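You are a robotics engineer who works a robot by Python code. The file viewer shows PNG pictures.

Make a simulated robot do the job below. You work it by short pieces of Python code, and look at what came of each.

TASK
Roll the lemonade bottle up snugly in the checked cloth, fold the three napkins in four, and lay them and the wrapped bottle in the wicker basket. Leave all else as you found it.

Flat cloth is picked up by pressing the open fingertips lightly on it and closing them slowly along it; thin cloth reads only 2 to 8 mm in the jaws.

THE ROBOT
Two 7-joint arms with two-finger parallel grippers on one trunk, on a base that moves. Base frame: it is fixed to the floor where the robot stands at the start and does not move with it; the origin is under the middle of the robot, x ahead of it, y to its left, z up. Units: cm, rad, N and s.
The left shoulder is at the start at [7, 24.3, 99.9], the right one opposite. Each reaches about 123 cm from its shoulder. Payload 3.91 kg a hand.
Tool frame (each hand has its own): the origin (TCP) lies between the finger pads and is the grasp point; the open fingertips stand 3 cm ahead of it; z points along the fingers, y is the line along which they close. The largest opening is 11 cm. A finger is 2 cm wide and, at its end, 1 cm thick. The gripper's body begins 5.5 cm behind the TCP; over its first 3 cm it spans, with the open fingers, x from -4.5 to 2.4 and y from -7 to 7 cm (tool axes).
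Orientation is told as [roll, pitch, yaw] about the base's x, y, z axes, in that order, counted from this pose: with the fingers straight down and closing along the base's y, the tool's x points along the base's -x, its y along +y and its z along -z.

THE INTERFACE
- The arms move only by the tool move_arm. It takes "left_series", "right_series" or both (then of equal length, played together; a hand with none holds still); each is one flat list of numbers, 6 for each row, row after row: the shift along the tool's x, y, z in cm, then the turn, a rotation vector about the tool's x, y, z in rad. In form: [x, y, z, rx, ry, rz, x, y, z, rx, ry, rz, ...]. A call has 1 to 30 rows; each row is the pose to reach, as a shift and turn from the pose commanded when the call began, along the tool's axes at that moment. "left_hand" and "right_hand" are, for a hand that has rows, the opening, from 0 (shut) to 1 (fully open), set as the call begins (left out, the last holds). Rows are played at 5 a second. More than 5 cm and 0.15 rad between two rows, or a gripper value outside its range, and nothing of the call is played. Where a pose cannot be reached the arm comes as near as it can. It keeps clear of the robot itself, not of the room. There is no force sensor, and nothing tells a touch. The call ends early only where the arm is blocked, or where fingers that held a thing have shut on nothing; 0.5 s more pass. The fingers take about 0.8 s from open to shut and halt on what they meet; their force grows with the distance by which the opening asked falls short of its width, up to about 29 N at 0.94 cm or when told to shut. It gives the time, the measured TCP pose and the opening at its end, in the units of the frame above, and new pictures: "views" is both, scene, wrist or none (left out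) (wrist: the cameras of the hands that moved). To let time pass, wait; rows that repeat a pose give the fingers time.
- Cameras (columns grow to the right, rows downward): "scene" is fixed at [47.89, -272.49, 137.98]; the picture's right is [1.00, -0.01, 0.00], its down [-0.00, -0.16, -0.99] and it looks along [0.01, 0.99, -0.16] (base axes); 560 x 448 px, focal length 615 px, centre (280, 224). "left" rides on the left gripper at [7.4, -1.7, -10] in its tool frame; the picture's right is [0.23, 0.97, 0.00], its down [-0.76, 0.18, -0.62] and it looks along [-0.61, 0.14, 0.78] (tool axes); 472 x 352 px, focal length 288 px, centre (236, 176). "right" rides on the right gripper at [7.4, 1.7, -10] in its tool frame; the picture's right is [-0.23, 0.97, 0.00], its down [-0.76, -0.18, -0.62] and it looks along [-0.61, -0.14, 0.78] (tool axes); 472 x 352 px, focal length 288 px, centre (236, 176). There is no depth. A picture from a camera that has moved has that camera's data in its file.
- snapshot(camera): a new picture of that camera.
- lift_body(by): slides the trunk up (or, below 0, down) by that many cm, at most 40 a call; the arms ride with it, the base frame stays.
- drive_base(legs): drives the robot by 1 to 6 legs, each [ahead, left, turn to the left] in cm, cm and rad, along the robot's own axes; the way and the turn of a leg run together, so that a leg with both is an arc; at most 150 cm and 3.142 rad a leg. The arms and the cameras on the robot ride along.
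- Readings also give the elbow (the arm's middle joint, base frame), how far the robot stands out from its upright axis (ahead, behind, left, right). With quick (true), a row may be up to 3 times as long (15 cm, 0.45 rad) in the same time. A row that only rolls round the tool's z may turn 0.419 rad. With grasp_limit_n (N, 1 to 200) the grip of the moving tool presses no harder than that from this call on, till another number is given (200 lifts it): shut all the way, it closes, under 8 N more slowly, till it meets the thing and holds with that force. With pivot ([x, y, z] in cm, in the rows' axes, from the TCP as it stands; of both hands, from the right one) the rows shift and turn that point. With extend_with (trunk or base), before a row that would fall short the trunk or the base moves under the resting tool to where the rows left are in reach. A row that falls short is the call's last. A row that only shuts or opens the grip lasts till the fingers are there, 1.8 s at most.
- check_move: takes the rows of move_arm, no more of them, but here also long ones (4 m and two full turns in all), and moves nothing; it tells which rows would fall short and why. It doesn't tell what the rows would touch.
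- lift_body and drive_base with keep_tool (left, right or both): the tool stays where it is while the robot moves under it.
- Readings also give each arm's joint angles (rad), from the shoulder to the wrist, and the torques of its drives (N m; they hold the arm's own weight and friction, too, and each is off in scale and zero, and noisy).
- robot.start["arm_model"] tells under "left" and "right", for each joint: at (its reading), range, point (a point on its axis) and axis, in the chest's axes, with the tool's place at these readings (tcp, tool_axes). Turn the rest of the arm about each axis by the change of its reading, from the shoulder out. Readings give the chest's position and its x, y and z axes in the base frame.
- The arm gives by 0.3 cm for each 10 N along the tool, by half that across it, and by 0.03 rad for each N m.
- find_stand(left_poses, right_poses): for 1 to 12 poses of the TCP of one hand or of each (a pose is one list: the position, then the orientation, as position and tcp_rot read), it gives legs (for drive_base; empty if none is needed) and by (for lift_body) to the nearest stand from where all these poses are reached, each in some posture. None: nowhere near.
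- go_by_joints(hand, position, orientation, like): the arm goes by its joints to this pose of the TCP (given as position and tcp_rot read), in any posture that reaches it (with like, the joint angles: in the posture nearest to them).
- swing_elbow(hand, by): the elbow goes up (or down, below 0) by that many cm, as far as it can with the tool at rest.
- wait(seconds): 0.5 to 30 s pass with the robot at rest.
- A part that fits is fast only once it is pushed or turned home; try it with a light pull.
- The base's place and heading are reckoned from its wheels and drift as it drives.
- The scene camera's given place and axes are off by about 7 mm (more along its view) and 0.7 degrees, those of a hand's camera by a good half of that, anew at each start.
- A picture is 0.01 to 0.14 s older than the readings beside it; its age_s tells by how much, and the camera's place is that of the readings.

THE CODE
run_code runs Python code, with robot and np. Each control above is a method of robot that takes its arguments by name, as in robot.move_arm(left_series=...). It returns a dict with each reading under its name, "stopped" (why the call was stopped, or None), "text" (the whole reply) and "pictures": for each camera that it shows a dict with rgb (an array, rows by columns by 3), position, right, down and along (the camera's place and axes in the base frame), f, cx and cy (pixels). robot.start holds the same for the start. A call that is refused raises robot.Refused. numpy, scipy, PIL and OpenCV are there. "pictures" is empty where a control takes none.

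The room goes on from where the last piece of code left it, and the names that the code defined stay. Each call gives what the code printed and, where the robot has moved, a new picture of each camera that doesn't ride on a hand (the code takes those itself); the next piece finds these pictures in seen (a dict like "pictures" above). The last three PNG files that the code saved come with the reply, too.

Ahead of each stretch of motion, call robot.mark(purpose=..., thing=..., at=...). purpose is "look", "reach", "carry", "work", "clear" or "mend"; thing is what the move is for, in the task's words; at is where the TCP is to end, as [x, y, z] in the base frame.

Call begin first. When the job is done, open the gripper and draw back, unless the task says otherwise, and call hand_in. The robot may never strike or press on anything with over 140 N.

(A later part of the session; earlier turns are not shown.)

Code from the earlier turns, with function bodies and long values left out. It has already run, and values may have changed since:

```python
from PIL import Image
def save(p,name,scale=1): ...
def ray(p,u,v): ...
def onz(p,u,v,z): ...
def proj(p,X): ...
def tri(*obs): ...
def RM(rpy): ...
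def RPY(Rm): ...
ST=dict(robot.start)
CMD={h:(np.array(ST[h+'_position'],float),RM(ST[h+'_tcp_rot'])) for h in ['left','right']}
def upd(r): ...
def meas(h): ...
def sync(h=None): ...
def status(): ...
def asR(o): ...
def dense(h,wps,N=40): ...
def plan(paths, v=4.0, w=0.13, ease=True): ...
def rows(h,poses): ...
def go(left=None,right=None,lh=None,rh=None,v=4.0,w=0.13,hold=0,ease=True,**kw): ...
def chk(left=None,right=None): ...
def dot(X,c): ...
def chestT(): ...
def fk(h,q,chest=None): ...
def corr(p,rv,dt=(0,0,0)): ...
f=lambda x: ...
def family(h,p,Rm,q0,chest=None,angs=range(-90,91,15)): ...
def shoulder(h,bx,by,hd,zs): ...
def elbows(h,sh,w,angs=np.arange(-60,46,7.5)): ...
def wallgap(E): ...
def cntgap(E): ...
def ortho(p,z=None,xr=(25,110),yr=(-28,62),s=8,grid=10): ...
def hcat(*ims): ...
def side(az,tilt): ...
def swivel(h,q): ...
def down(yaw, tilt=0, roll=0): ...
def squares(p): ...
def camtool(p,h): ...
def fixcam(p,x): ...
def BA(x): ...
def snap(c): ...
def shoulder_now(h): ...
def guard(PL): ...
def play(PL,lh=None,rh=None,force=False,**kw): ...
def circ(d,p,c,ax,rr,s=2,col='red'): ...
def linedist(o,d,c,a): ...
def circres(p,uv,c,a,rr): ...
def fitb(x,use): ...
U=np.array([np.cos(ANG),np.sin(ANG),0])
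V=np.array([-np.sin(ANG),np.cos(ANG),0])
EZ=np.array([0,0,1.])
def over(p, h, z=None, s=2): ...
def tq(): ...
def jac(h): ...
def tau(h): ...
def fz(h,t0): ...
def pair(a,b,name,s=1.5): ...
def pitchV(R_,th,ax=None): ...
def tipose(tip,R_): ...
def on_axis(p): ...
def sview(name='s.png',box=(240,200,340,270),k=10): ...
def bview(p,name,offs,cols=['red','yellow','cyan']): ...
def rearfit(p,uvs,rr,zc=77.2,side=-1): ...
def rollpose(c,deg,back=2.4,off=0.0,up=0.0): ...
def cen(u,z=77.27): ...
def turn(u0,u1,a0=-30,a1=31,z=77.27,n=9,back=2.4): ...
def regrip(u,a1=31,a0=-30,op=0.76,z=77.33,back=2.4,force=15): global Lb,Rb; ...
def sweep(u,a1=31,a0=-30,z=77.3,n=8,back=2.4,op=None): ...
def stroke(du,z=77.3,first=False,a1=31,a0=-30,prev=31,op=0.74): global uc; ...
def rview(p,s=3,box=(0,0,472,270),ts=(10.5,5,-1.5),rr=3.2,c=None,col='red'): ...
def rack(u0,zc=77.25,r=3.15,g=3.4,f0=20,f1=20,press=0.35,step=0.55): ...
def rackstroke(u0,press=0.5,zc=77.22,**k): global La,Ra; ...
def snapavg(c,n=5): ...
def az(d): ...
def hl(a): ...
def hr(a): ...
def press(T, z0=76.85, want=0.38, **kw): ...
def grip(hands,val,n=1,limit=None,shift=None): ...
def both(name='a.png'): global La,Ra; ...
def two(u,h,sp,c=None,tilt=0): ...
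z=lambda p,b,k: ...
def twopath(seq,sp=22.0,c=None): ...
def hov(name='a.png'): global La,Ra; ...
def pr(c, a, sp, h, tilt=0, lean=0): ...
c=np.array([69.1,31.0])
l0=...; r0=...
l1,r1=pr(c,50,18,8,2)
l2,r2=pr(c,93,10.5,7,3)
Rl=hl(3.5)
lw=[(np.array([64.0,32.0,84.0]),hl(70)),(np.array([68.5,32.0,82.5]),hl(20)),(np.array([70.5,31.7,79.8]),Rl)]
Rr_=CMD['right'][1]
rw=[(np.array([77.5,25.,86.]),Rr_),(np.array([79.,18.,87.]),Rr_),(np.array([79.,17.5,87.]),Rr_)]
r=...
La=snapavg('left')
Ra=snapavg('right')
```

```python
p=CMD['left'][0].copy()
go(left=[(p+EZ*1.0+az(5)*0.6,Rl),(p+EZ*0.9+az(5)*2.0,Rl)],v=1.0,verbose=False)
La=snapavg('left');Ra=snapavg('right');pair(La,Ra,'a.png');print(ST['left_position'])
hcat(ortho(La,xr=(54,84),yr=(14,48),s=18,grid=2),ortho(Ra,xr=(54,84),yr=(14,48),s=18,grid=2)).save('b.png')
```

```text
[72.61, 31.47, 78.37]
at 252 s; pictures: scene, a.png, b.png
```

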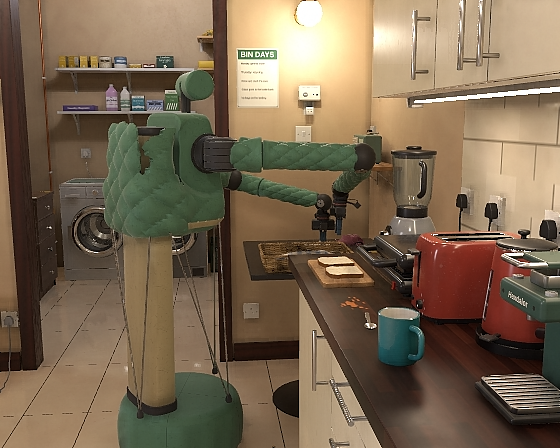

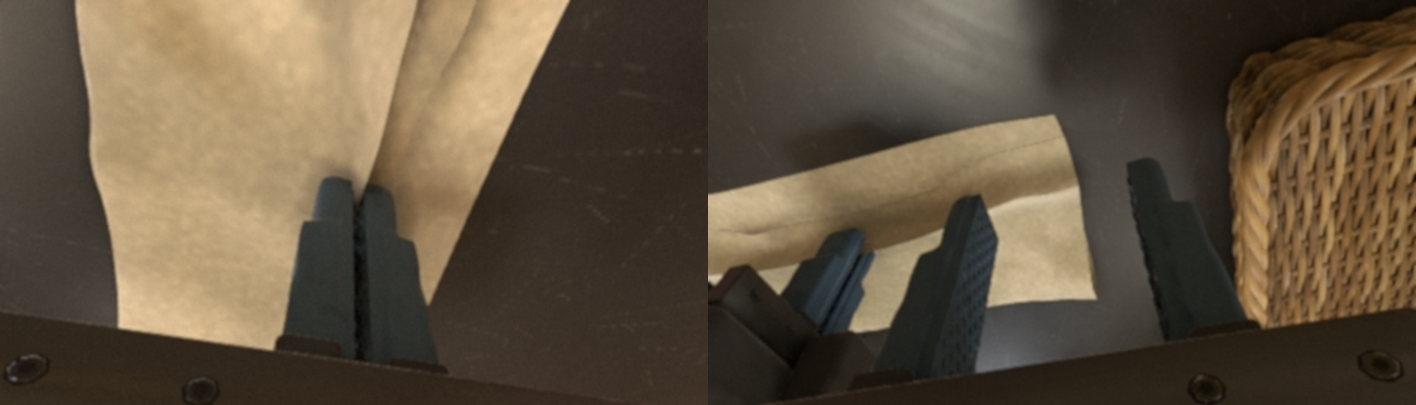

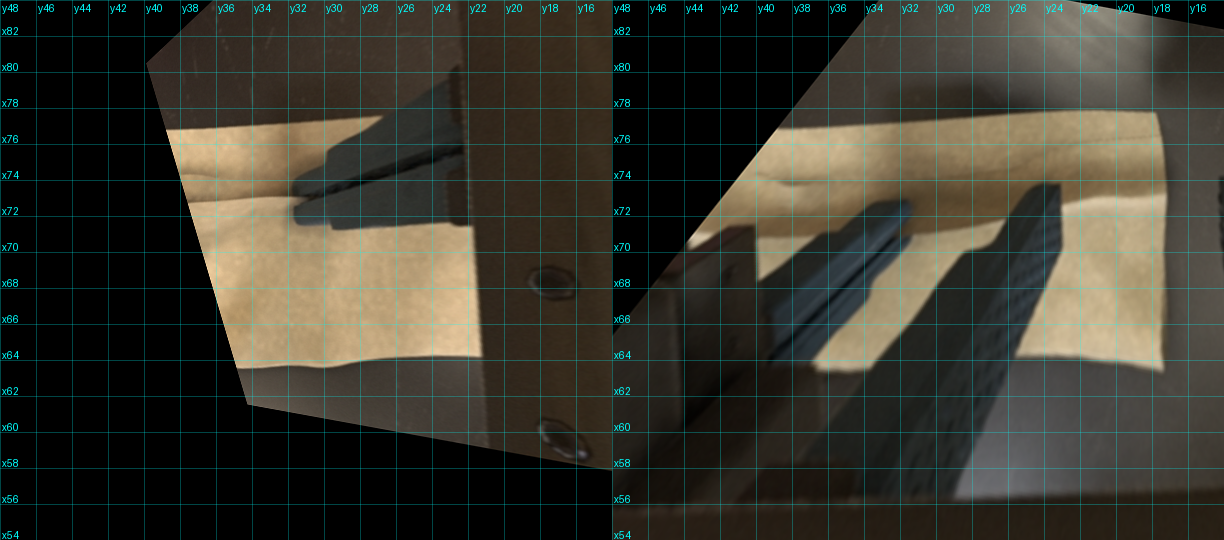

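```python
p=CMD['left'][0].copy()
press({'left':(p[:2]+az(5)[:2]*0.4,Rl)},z0=76.8)
La=snapavg('left');Ra=snapavg('right');pair(La,Ra,'b.png')
for o0,o1 in[(0.2,1.3),(1.3,2.3),(2.3,3.2)]:
    grip(['left'],o1/11,n=1,shift={'left':az(3.5)*(o1-o0)/2})
La=snapavg('left');Ra=snapavg('right');pair(La,Ra,'a.png');print(ST['left_position'])
```

```text
z {'left': (77.33, np.float64(0.53))}
open {'left': 1.26} 253.9
open {'left': 2.23} 254.6
open {'left': 3.15} 255.3
[74.47, 31.61, 77.15]
at 255 s; pictures: scene, b.png, a.png
```

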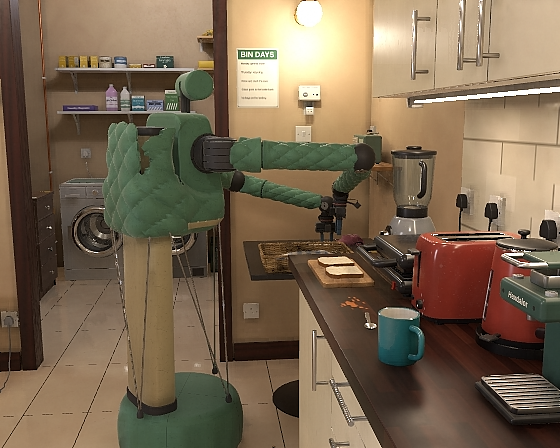

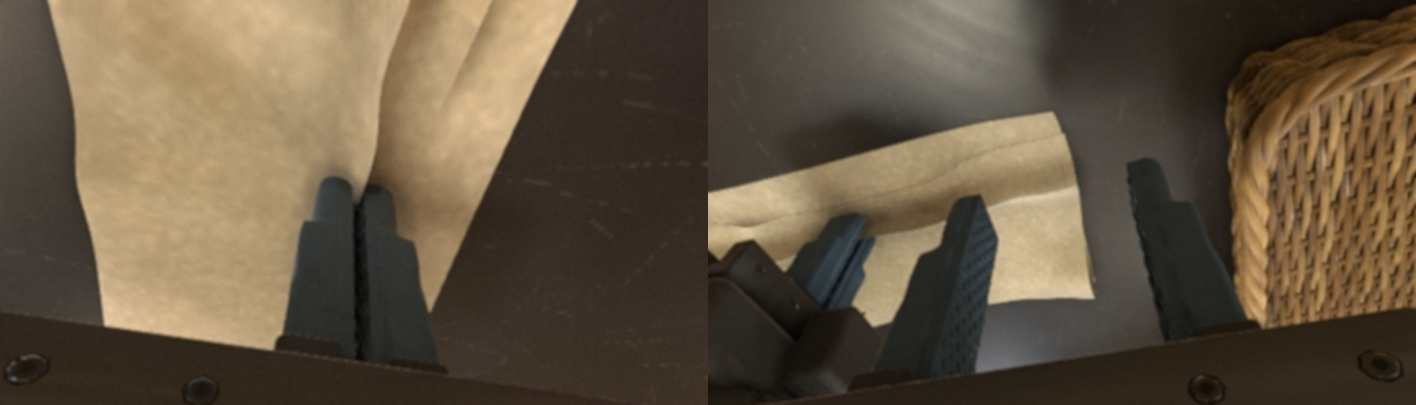

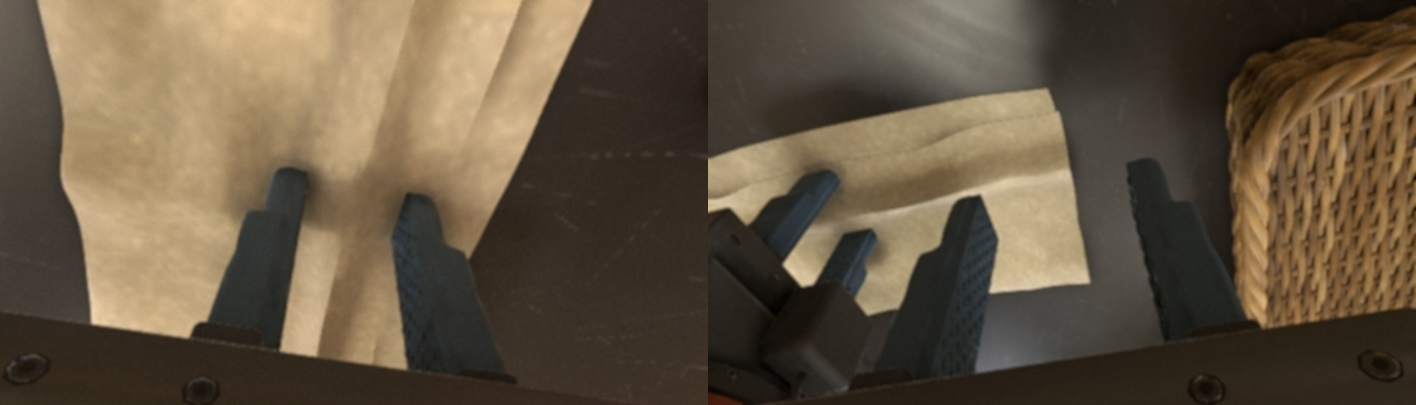

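```python
hcat(ortho(La,xr=(58,84),yr=(14,42),s=24,grid=2),ortho(Ra,xr=(58,84),yr=(14,42),s=24,grid=2)).save('b.png')
```

```text
at 255 s; pictures: b.png
```

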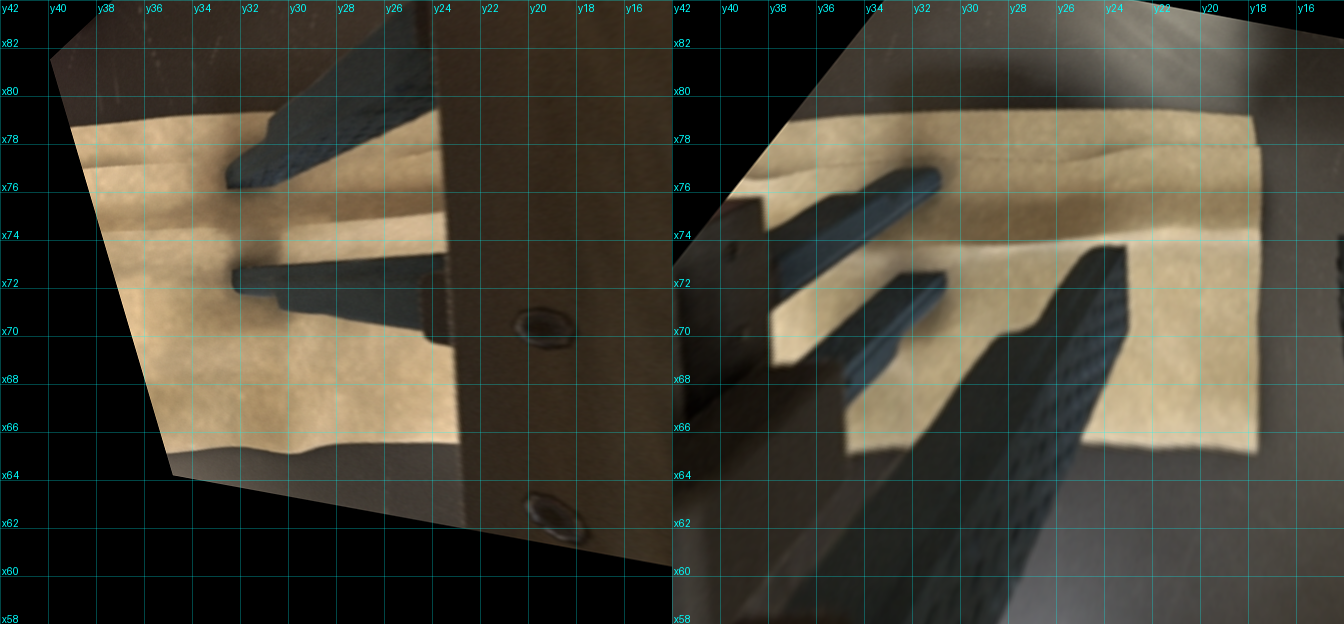

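```python
c=np.array([71.5,31.0])
l2,r2=pr(c,91.5,9.8,5.5,4)
p=CMD['left'][0].copy()
lw=[(p+EZ*3.5,Rl),(np.array([68.5,32.5,84.0]),hl(35)),(np.array([65.5,31.8,84.0]),hl(75)),l2]
Rr_=CMD['right'][1]
rw=[(np.array([79.,17.5,87.]),Rr_),(np.array([79.,18.5,87.]),Rr_),(np.array([78.5,25.,85.]),r2[1]),r2]
r=chk(lw,rw)
if 'every row' in r['text']:
    robot.mark(purpose='reach',thing='white napkin',at=[66.5,31,77.1])
    go(left=lw[:1],v=3,verbose=False)
    r=go(left=lw[1:],right=rw[1:],lh=0.42,v=4,w=0.14)
    La=snapavg('left');Ra=snapavg('right');hcat(over(La,'left').crop((0,0,944,520)),over(Ra,'right').crop((0,0,944,520))).save('a.png')
    hcat(ortho(La,xr=(58,84),yr=(14,48),s=20,grid=2),ortho(Ra,xr=(58,84),yr=(14,48),s=20,grid=2)).save('b.png')
```

```text
every row is in reach
left [66.35, 30.91, 82.59] [0.0, -0.068, 0.024] open 4.62 elbow [17.9, 49.1, 106.0] q [1.14, 0.58, -1.42, 1.7, 1.16, -1.46, 0.48]
right [76.6, 31.12, 82.6] [-0.002, -0.068, -3.116] open 4.7 elbow [78.5, -16.6, 119.8] q [1.49, 0.32, -1.89, 1.35, 1.63, -1.21, -1.51]
t 259.9 stopped None chest [9.44, -20.82, 125.0] base [8.24, -21.75, 0.646] out [94.0, 27.0, 60.0, 47.0]
guard {'left': (6.0, 83.5), 'right': (13.5, 86.9)}
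at 260 s; pictures: scene, a.png, b.png
```

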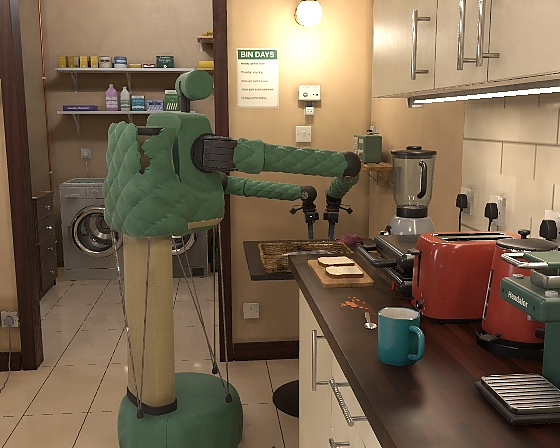

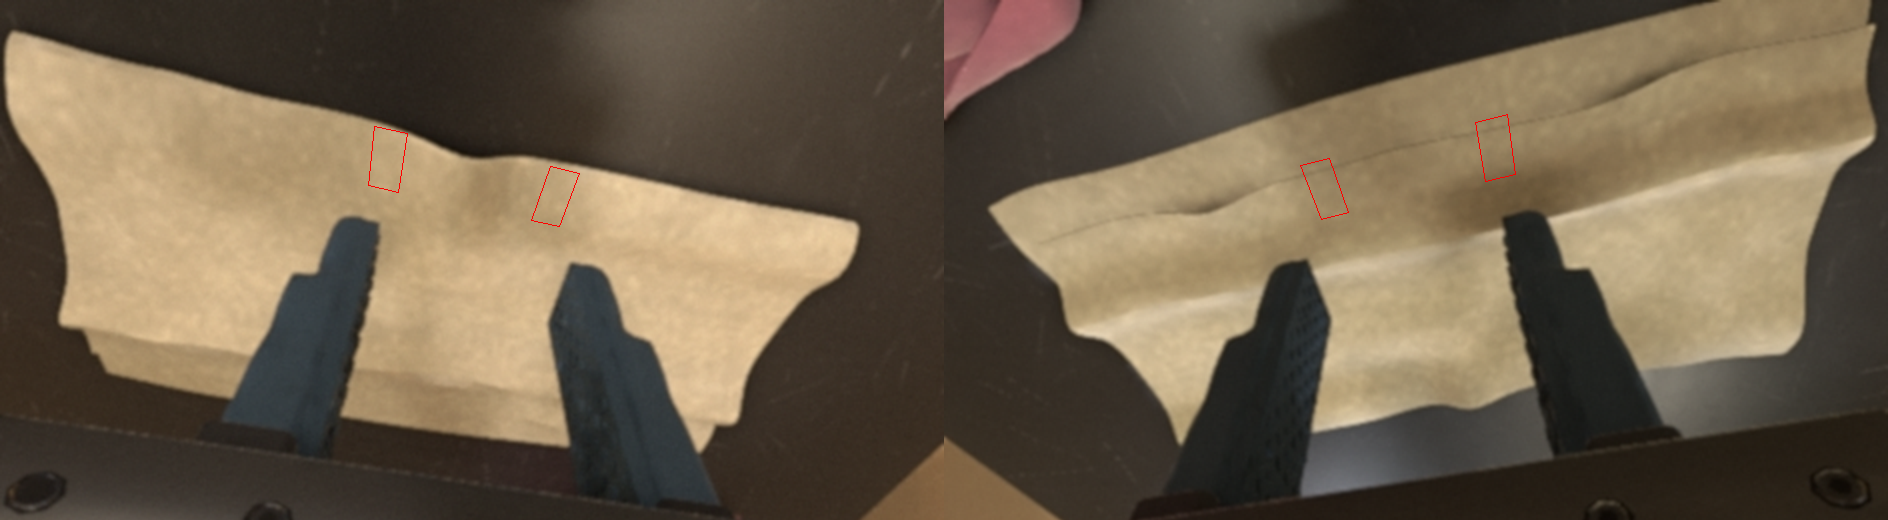

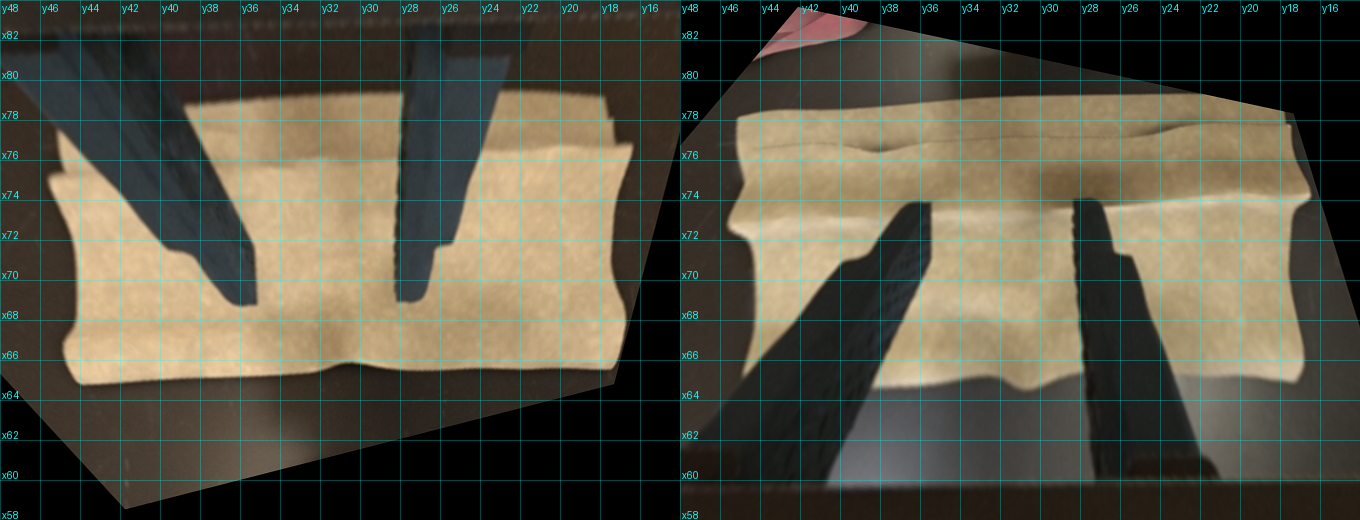

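```python
Rl=CMD['left'][1];Rr_=CMD['right'][1];u=az(1.5)
def tp(x,y,h,R_): return tipose([x,y,74.1+h],R_)
lw=[tp(62.0,30.8,5.5,Rl),tp(61.5,30.8,5,Rl)]
rw=[tp(72.3,31,4,Rr_),tp(71.6,31,0.42,Rr_)]
robot.mark(purpose='work',thing='white napkin',at=[80,31.2,77.5])
go(left=lw,right=rw,rh=1.0,v=2.5,verbose=False)
print(ST['right_position'])
go(left=[tp(66.5,30.9,5,Rl)],right=[tp(80.0,31.2,0.42,Rr_)],v=1.6,verbose=False)
print(ST['right_position'])
go(left=[tp(66.5,30.9,5,Rl),tp(66.6,30.9,5,Rl)],right=[tp(80.0,31.2,3,Rr_),tp(77.2,31.2,5,Rr_)],v=3,verbose=False)
La=snapavg('left');Ra=snapavg('right');hcat(over(La,'left').crop((0,0,944,520)),over(Ra,'right').crop((0,0,944,520))).save('a.png')
hcat(ortho(La,xr=(58,84),yr=(14,48),s=20,grid=2),ortho(Ra,xr=(58,84),yr=(14,48),s=20,grid=2)).save('b.png')
```

```text
[71.77, 31.02, 77.51]
[80.19, 31.23, 77.53]
at 265 s; pictures: scene, a.png, b.png
```

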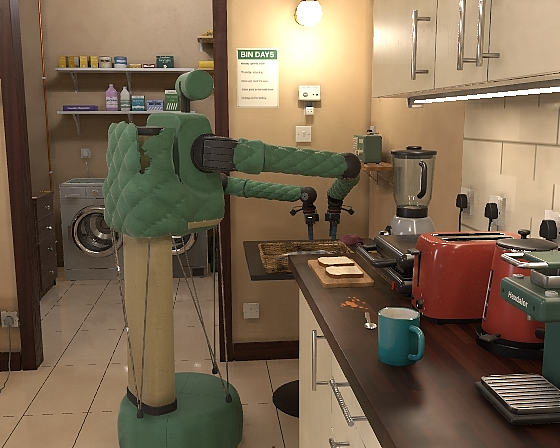

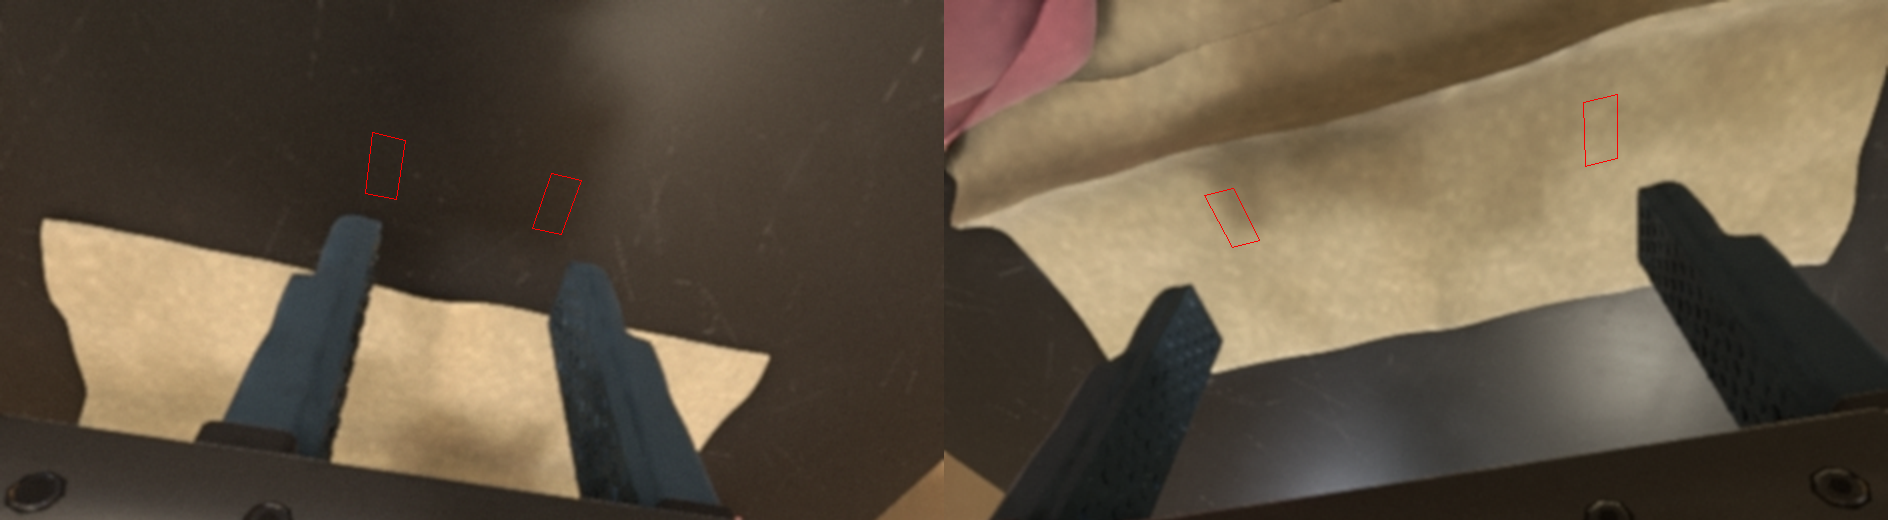

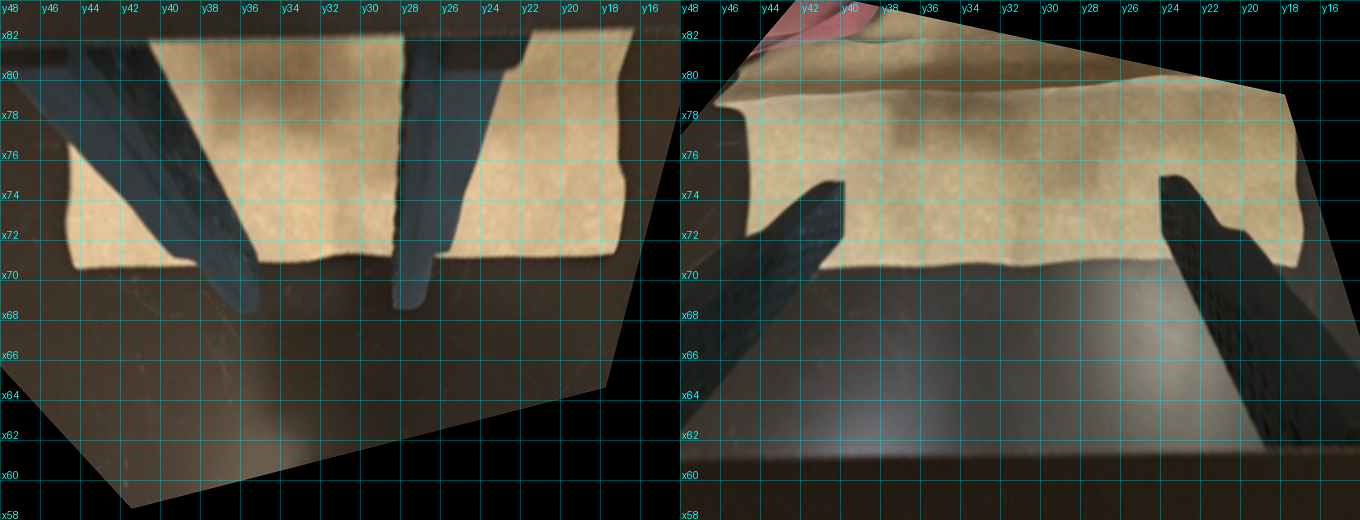

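```python
c=np.array([77.15,31.05])
l2,r2=pr(c,91.5,9.7,4.0,4)
robot.mark(purpose='reach',thing='white napkin',at=[72.1,31,77.1])
go(left=[l2],right=[r2],rh=0.42,v=2.5)
La=snapavg('left');Ra=snapavg('right');hcat(over(La,'left').crop((0,0,944,520)),over(Ra,'right').crop((0,0,944,520))).save('a.png')
hcat(ortho(La,xr=(64,90),yr=(14,48),s=20,grid=2),ortho(Ra,xr=(64,90),yr=(14,48),s=20,grid=2)).save('b.png')
```

```text
left [72.11, 30.91, 81.09] [0.0, -0.068, 0.024] open 4.62 elbow [22.8, 46.6, 105.3] q [1.15, 0.48, -1.42, 1.55, 1.16, -1.44, 0.43]
right [82.14, 31.19, 81.17] [0.004, -0.072, -3.116] open 6.53 elbow [78.2, -16.3, 118.5] q [1.47, 0.31, -1.88, 1.21, 1.66, -1.22, -1.64]
t 266.5 stopped None chest [9.5, -20.83, 124.97] base [8.24, -21.75, 0.646] out [99.0, 27.0, 55.0, 47.0]
guard {'left': (6.5, 80.5), 'right': (28.0, 90.6)}
at 267 s; pictures: scene, a.png, b.png
```

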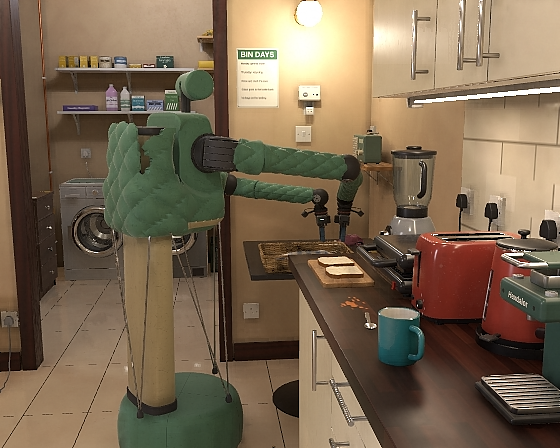

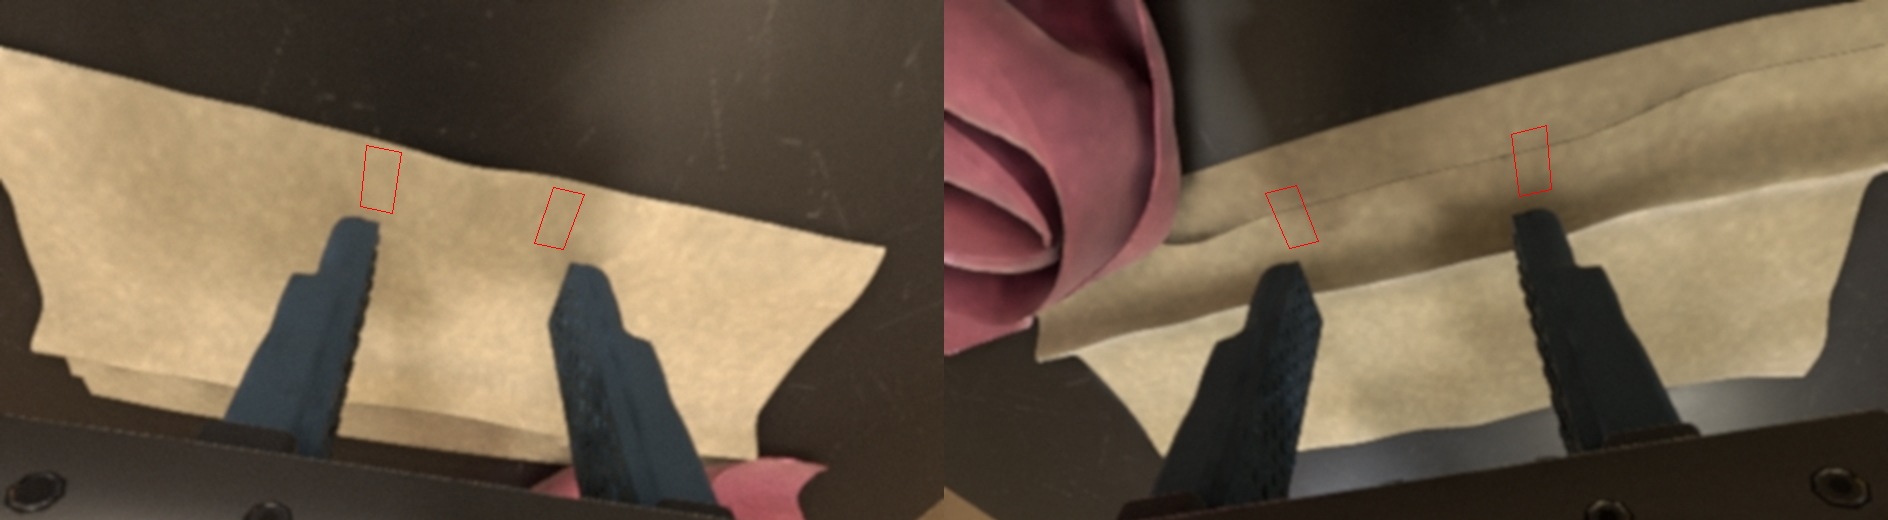

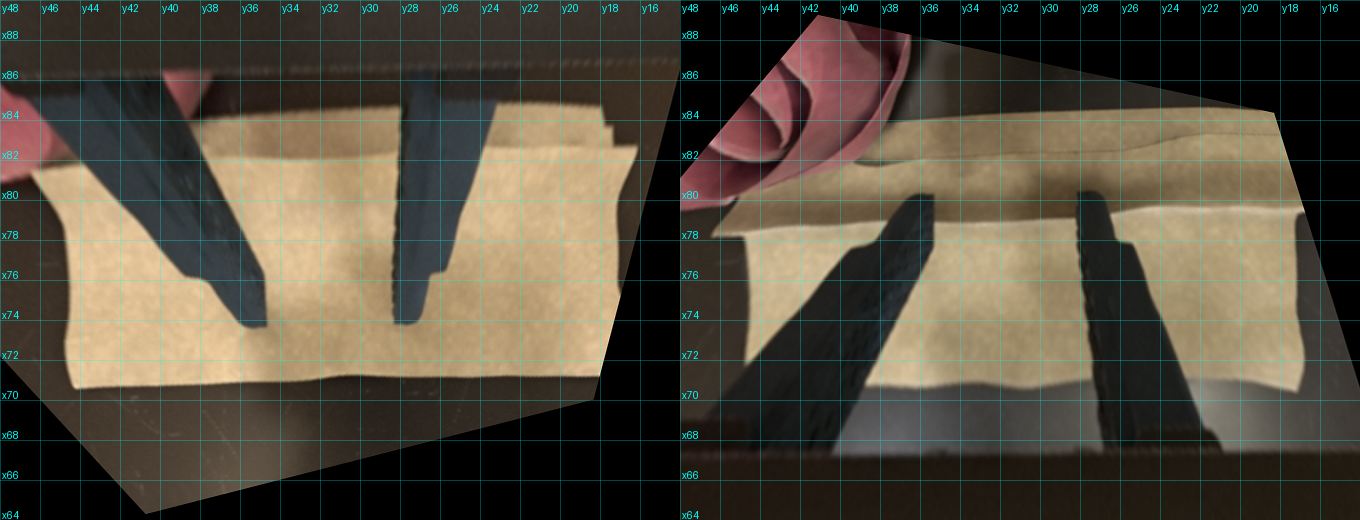

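```python
l3,r3=pr(np.array([77.05,31.1]),91.5,9.5,0,4)
press({'left':(l3[0][:2],l3[1]),'right':(r3[0][:2],r3[1])},z0=76.85,want=0.4)
print(ST['left_opening'],ST['right_opening'])
hov('b.png')
grip(['left','right'],0.2,limit=7.9)
grip(['left','right'],0,n=4,limit=14)
both('a.png');status()
```

```text
z {'left': (77.18, np.float64(0.33)), 'right': (77.14, np.float64(0.29))}
4.62 4.64
open {'left': 2.1, 'right': 2.23} 270.6
open {'left': 0.32, 'right': 0.21} 272.6
left [72.19, 30.94, 77.18] [0.0, -0.07, 0.026] open 0.32 elbow [22.9, 45.6, 103.4] q [1.11, 0.47, -1.43, 1.5, 1.13, -1.4, 0.42]
right [82.0, 31.25, 77.13] [0.0, -0.066, -3.112] open 0.21 elbow [77.4, -15.6, 115.7] q [1.41, 0.29, -1.88, 1.17, 1.63, -1.19, -1.65]
t 272.6 stopped None chest [9.36, -20.93, 124.97] base [8.24, -21.75, 0.646] out [99.0, 27.0, 54.0, 46.0]
at 273 s; pictures: scene, b.png, a.png
```

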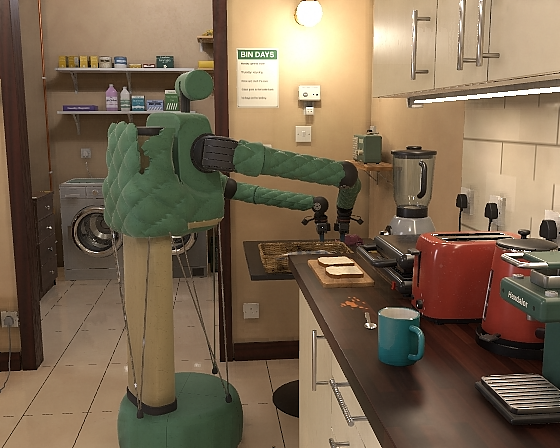

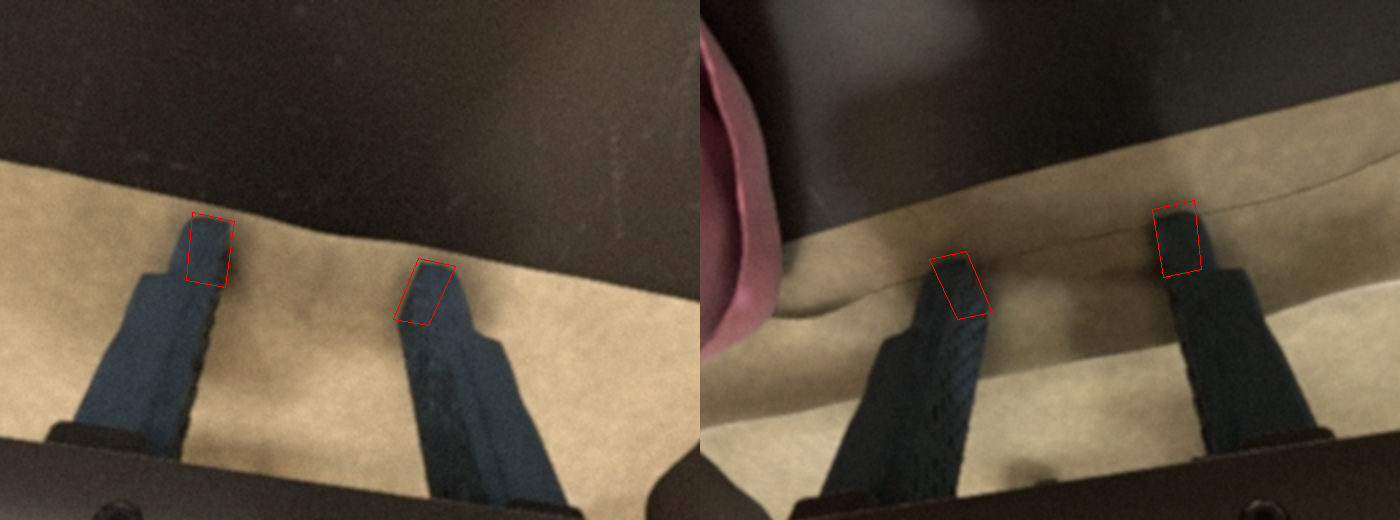

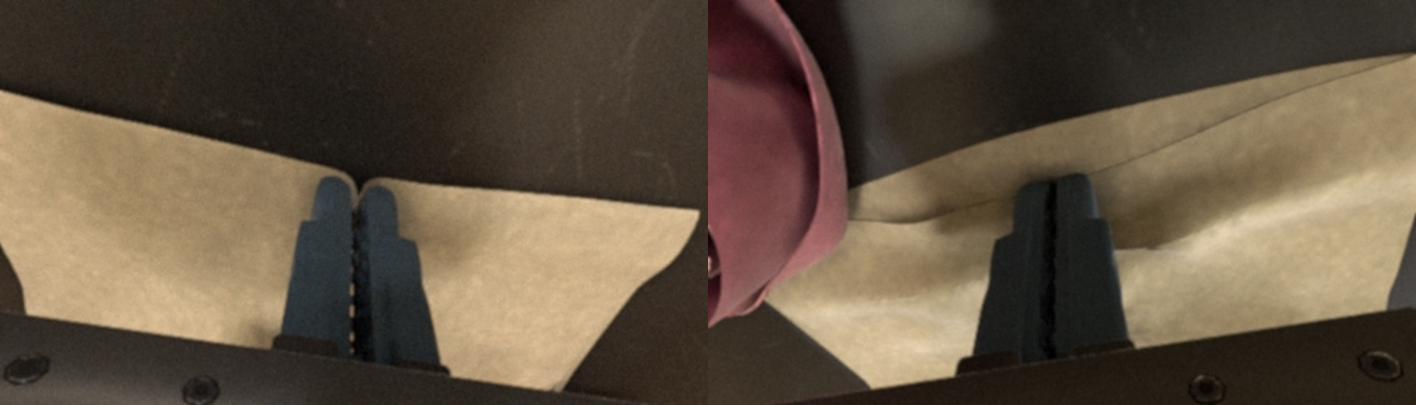

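```python
robot.mark(purpose='mend',thing='white napkin',at=[83.5,31.3,77.1])
Rr_=CMD['right'][1];p=CMD['right'][0].copy();p[2]=77.1
go(right=[(p+EZ*0.5,Rr_)],rh=0.44,v=2,verbose=False)
go(right=[(p+EZ*1.2+az(1.5)*1.4,Rr_)],v=2,verbose=False)
Ra=snapavg('right');La=snapavg('left')
hcat(over(Ra,'right').crop((0,0,944,520)),ortho(Ra,xr=(70,90),yr=(18,44),s=26,grid=2)).save('a.png');print(ST['right_position'],ST['right_opening'])
```

```text
[83.26, 31.24, 78.39] 4.89
at 274 s; pictures: scene, a.png
```

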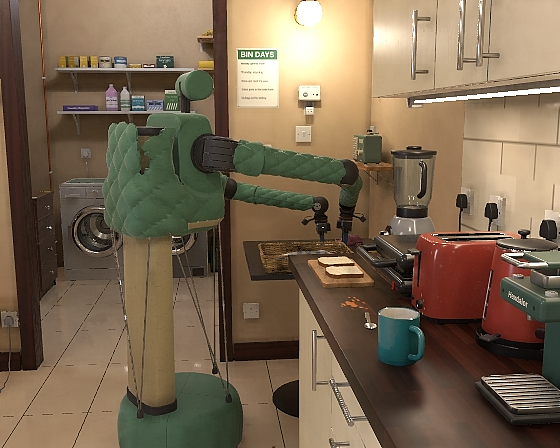

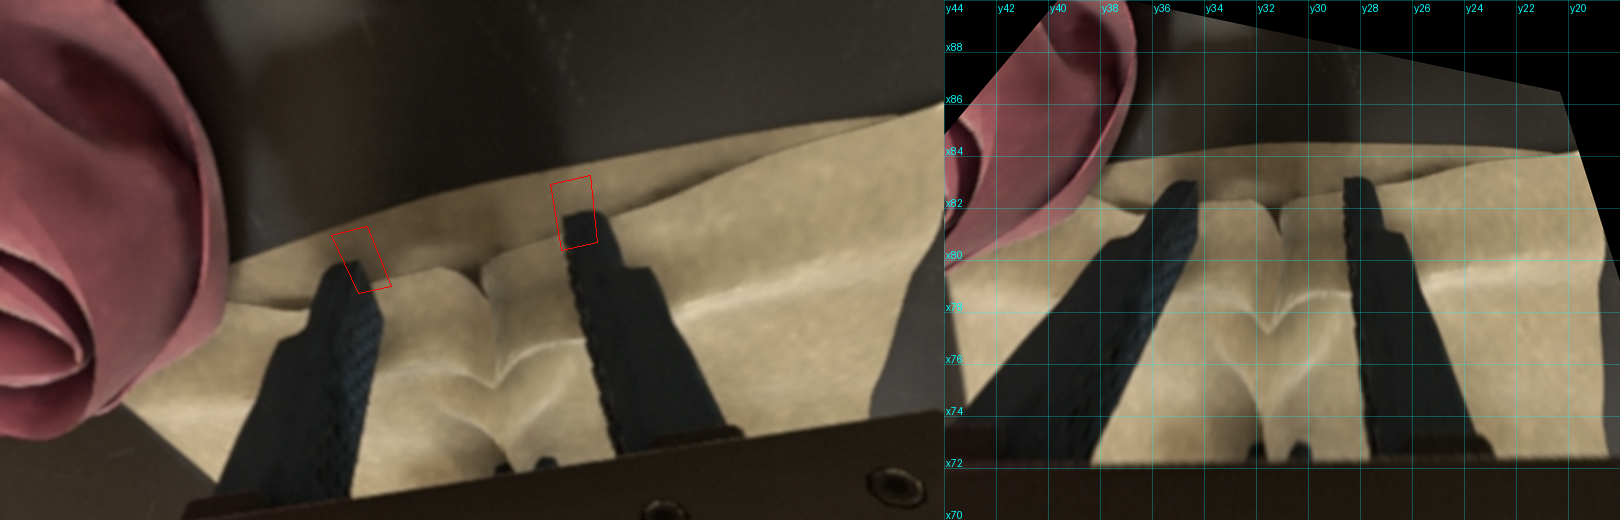

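```python
press({'right':(np.array([83.2,31.25]),Rr_)},z0=76.75,want=0.4)
grip(['right'],0.2,limit=7.9)
grip(['right'],0,n=4,limit=14)
both('a.png');status()
```

```text
z {'right': (77.11, np.float64(0.36))}
open {'right': 2.08} 277.2
open {'right': 0.29} 279.2
left [72.2, 30.94, 77.18] [0.0, -0.07, 0.026] open 0.32 elbow [22.9, 45.7, 103.3] q [1.11, 0.47, -1.43, 1.5, 1.13, -1.4, 0.41]
right [83.22, 31.3, 77.12] [-0.003, -0.072, -3.115] open 0.29 elbow [77.3, -15.5, 115.4] q [1.41, 0.29, -1.87, 1.13, 1.64, -1.19, -1.68]
t 279.2 stopped None chest [9.35, -20.96, 124.86] base [8.24, -21.75, 0.646] out [100.0, 27.0, 54.0, 46.0]
at 279 s; pictures: scene, a.png
```

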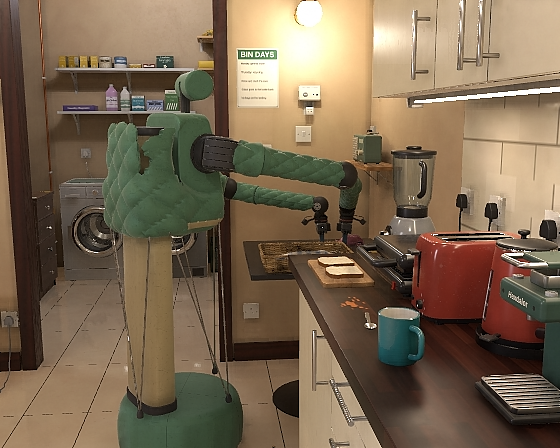

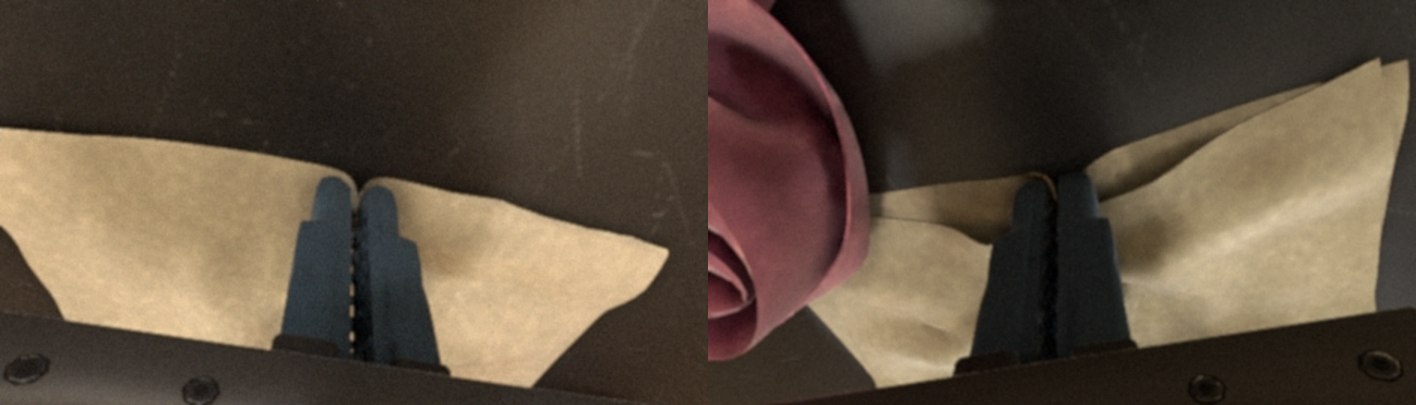

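```python
cL=CMD['left'][0].copy();cR=CMD['right'][0].copy();Rl=CMD['left'][1];Rr_=CMD['right'][1]
cL[2]=77.15;cR[2]=77.1
def both_shift(ds): return [(cL+np.array(d,float),Rl) for d in ds],[(cR+np.array(d,float),Rr_) for d in ds]
lw,rw=both_shift([(-0.3,-0.3,0.8),(-4,-2.5,2.0),(-7,-4,9),(-9,-6,17),(-11,-9,22.5)])
robot.mark(purpose='work',thing='white napkin',at=list(lw[-1][0].round(1)))
go(left=lw,right=rw,v=2.8,hold=2)
La=snapavg('left');Ra=snapavg('right');hcat(Image.fromarray(La['rgb']).resize((708,528)),Image.fromarray(Ra['rgb']).resize((708,528))).save('a.png')
S9=snapavg('scene');z(S9,(270,180,370,260),9).save('s.png')
```

```text
left [61.13, 21.98, 99.64] [0.0, -0.07, 0.028] open 0.32 elbow [19.1, 50.7, 112.0] q [1.27, 0.6, -1.33, 2.0, 1.31, -1.68, 0.73]
right [72.12, 22.29, 99.68] [-0.002, -0.07, -3.115] open 0.29 elbow [81.5, -26.6, 130.0] q [1.69, 0.52, -1.83, 1.73, 1.7, -1.33, -1.35]
t 282.3 stopped None chest [9.44, -20.9, 124.93] base [8.24, -21.75, 0.646] out [86.0, 27.0, 60.0, 56.0]
guard {'left': (4.7, 81.1), 'right': (18.3, 91.7)}
at 283 s; pictures: scene, a.png, s.png
```

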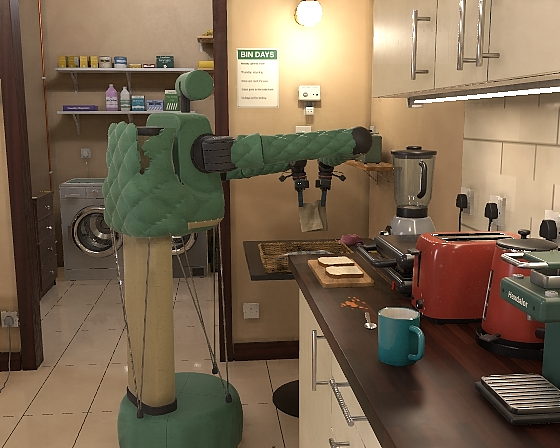

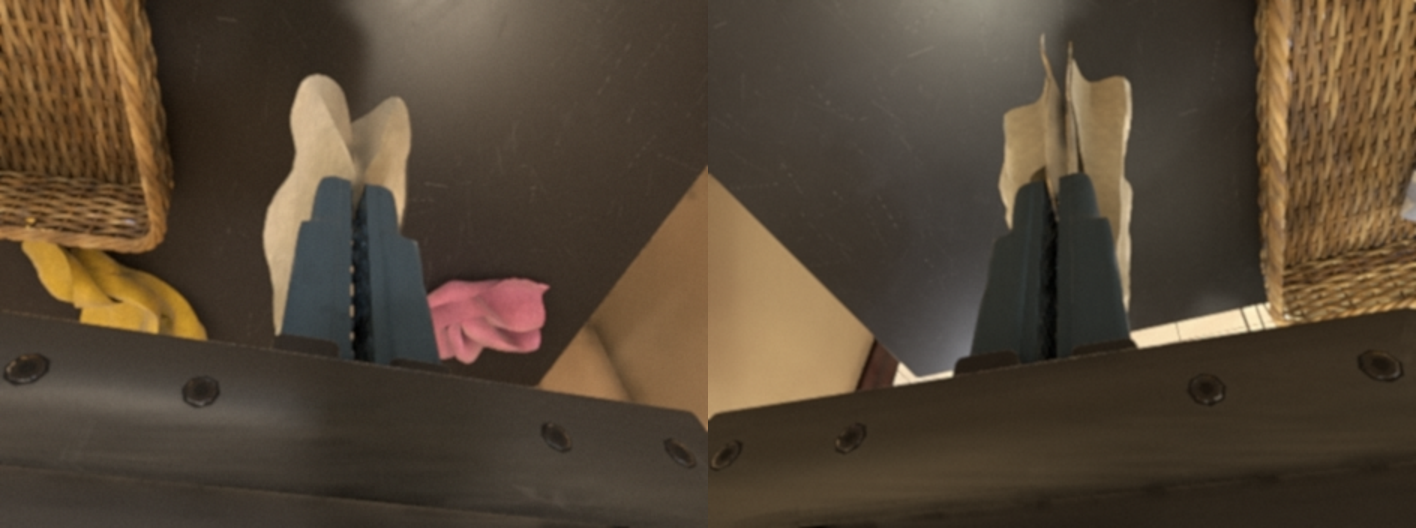

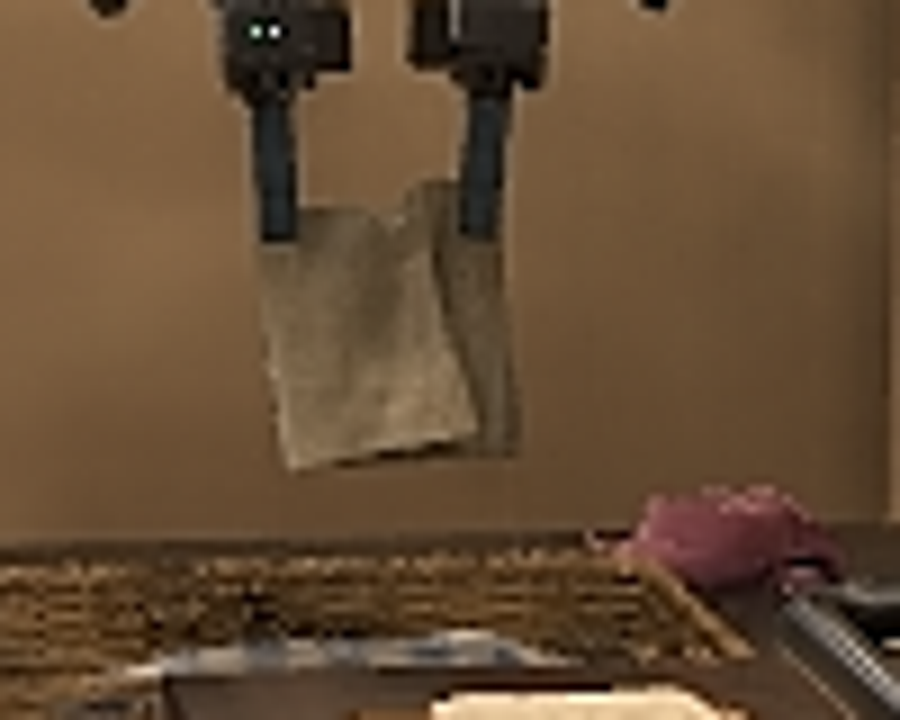

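```python
B0=np.array([62.0,-1.0])
def bp(u,h,sp=10.5,lean=0,v=0,tilt=3): return pr(B0+U[:2]*u+V[:2]*v,5.5,sp,h,tilt,lean)
print(bp(0,10,lean=20)[0][1][:,2])
m1=pr(np.array([63,12.]),55,10.8,23,4)
for seq in ([m1,bp(-8,23),bp(-13,13),bp(-8,11,lean=15),bp(0,3,lean=20)],[m1,bp(8,23),bp(12,13),bp(8,11,lean=-15),bp(0,3,lean=-20)]):
    chk([s[0] for s in seq],[s[1] for s in seq])
    PL=plan({'left':[s[0] for s in seq],'right':[s[1] for s in seq]});print(guard(PL))
```

```text
[-0.3349628  -0.08483126 -0.9384048 ]
right hand would fall short: row 2, 3 (row 2: joint 4 at its end (1 is at the shoulder); short by 0.4 cm and 0.017 rad; another posture of the arm reaches the last pose; with extend_with the robot looks for a place from which the rows are in reach)
{'left': (4.7, 74.4), 'right': (-3.4, 72.7)}
every row is in reach
{'left': (4.7, 74.8), 'right': (-2.3, 72.7)}
at 283 s; pictures: scene
```

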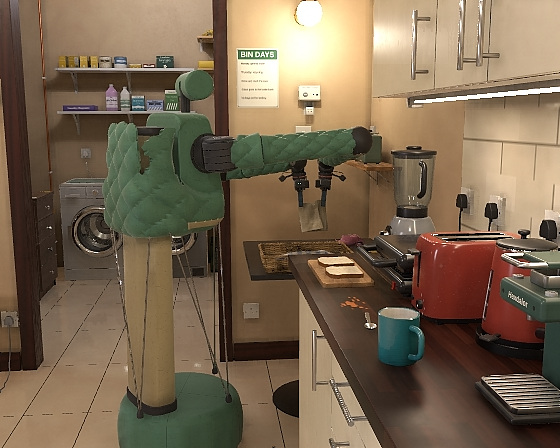

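```python
print('sw',swivel('right',ST['right_joint angles']),swivel('left',ST['left_joint angles']),shoulder_now('right'))
sh=shoulder_now('right')
for s in [m1,bp(8,23),bp(12,13),bp(8,11,lean=-15),bp(0,3,lean=-20)]:
    p,R_=s[1];d,E=elbows('right',sh,p-19*R_[:,2],np.array([-20,0,15,30,45]));print(p.round(0),round(d),E.round(0).tolist())
```

```text
sw 12.39632362700912 -13.981855222034742 [ 28.77645279 -36.55094921 125.02979982]
[ 68.   9. 100.] 60 [[80.0, -41.0, 107.0], [82.0, -42.0, 122.0], [82.0, -40.0, 133.0], [80.0, -36.0, 143.0], [75.0, -31.0, 152.0]]
[ 70.  -6. 100.] 52 [[75.0, -56.0, 106.0], [78.0, -57.0, 122.0], [79.0, -55.0, 134.0], [77.0, -51.0, 145.0], [74.0, -44.0, 154.0]]
[74. -5. 90.] 57 [[73.0, -57.0, 102.0], [78.0, -57.0, 116.0], [80.0, -54.0, 127.0], [80.0, -49.0, 138.0], [78.0, -41.0, 146.0]]
[70. -6. 88.] 50 [[72.0, -58.0, 100.0], [78.0, -56.0, 115.0], [80.0, -52.0, 126.0], [81.0, -46.0, 136.0], [79.0, -38.0, 145.0]]
[61. -6. 80.] 47 [[70.0, -57.0, 97.0], [78.0, -53.0, 110.0], [82.0, -46.0, 120.0], [83.0, -38.0, 129.0], [81.0, -29.0, 137.0]]
at 283 s; pictures: none, as the robot has not moved
```

```python
m1=pr(np.array([66,12.]),55,10.8,23,4);s2=bp(9,22,sp=10.3,v=0.5)
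robot.mark(purpose='carry',thing='white napkin',at=[61,3.5,80])
go(left=[m1[0],s2[0]],right=[m1[1],s2[1]],v=3.2,w=0.12,hold=2,force=True)
print('sw',swivel('right',ST['right_joint angles']))
La=snapavg('left');Ra=snapavg('right');hcat(Image.fromarray(La['rgb']).resize((708,528)),Image.fromarray(Ra['rgb']).resize((708,528))).save('a.png')
hcat(ortho(La,z=74.7,xr=(40,90),yr=(-22,16),s=14,grid=5),ortho(Ra,z=74.7,xr=(40,90),yr=(-22,16),s=14,grid=5)).save('b.png')
```

```text
left [70.34, 5.61, 99.13] [0.002, -0.054, -1.473] open 0.32 elbow [34.3, 41.8, 113.8] q [1.35, 0.27, -1.44, 1.81, 1.4, -1.64, -0.6]
right [71.42, -4.94, 99.09] [0.003, -0.054, 1.672] open 0.29 elbow [79.6, -54.3, 130.0] q [1.78, 1.03, -1.96, 2.24, 1.52, -1.29, 0.17]
t 287.2 stopped None chest [9.53, -21.33, 124.71] base [8.24, -21.75, 0.646] out [72.0, 27.0, 42.0, 78.0]
guard {'left': (4.8, 71.1), 'right': (-2.3, 73.0)}
sw 11.19357939383465
at 287 s; pictures: scene, a.png, b.png
```

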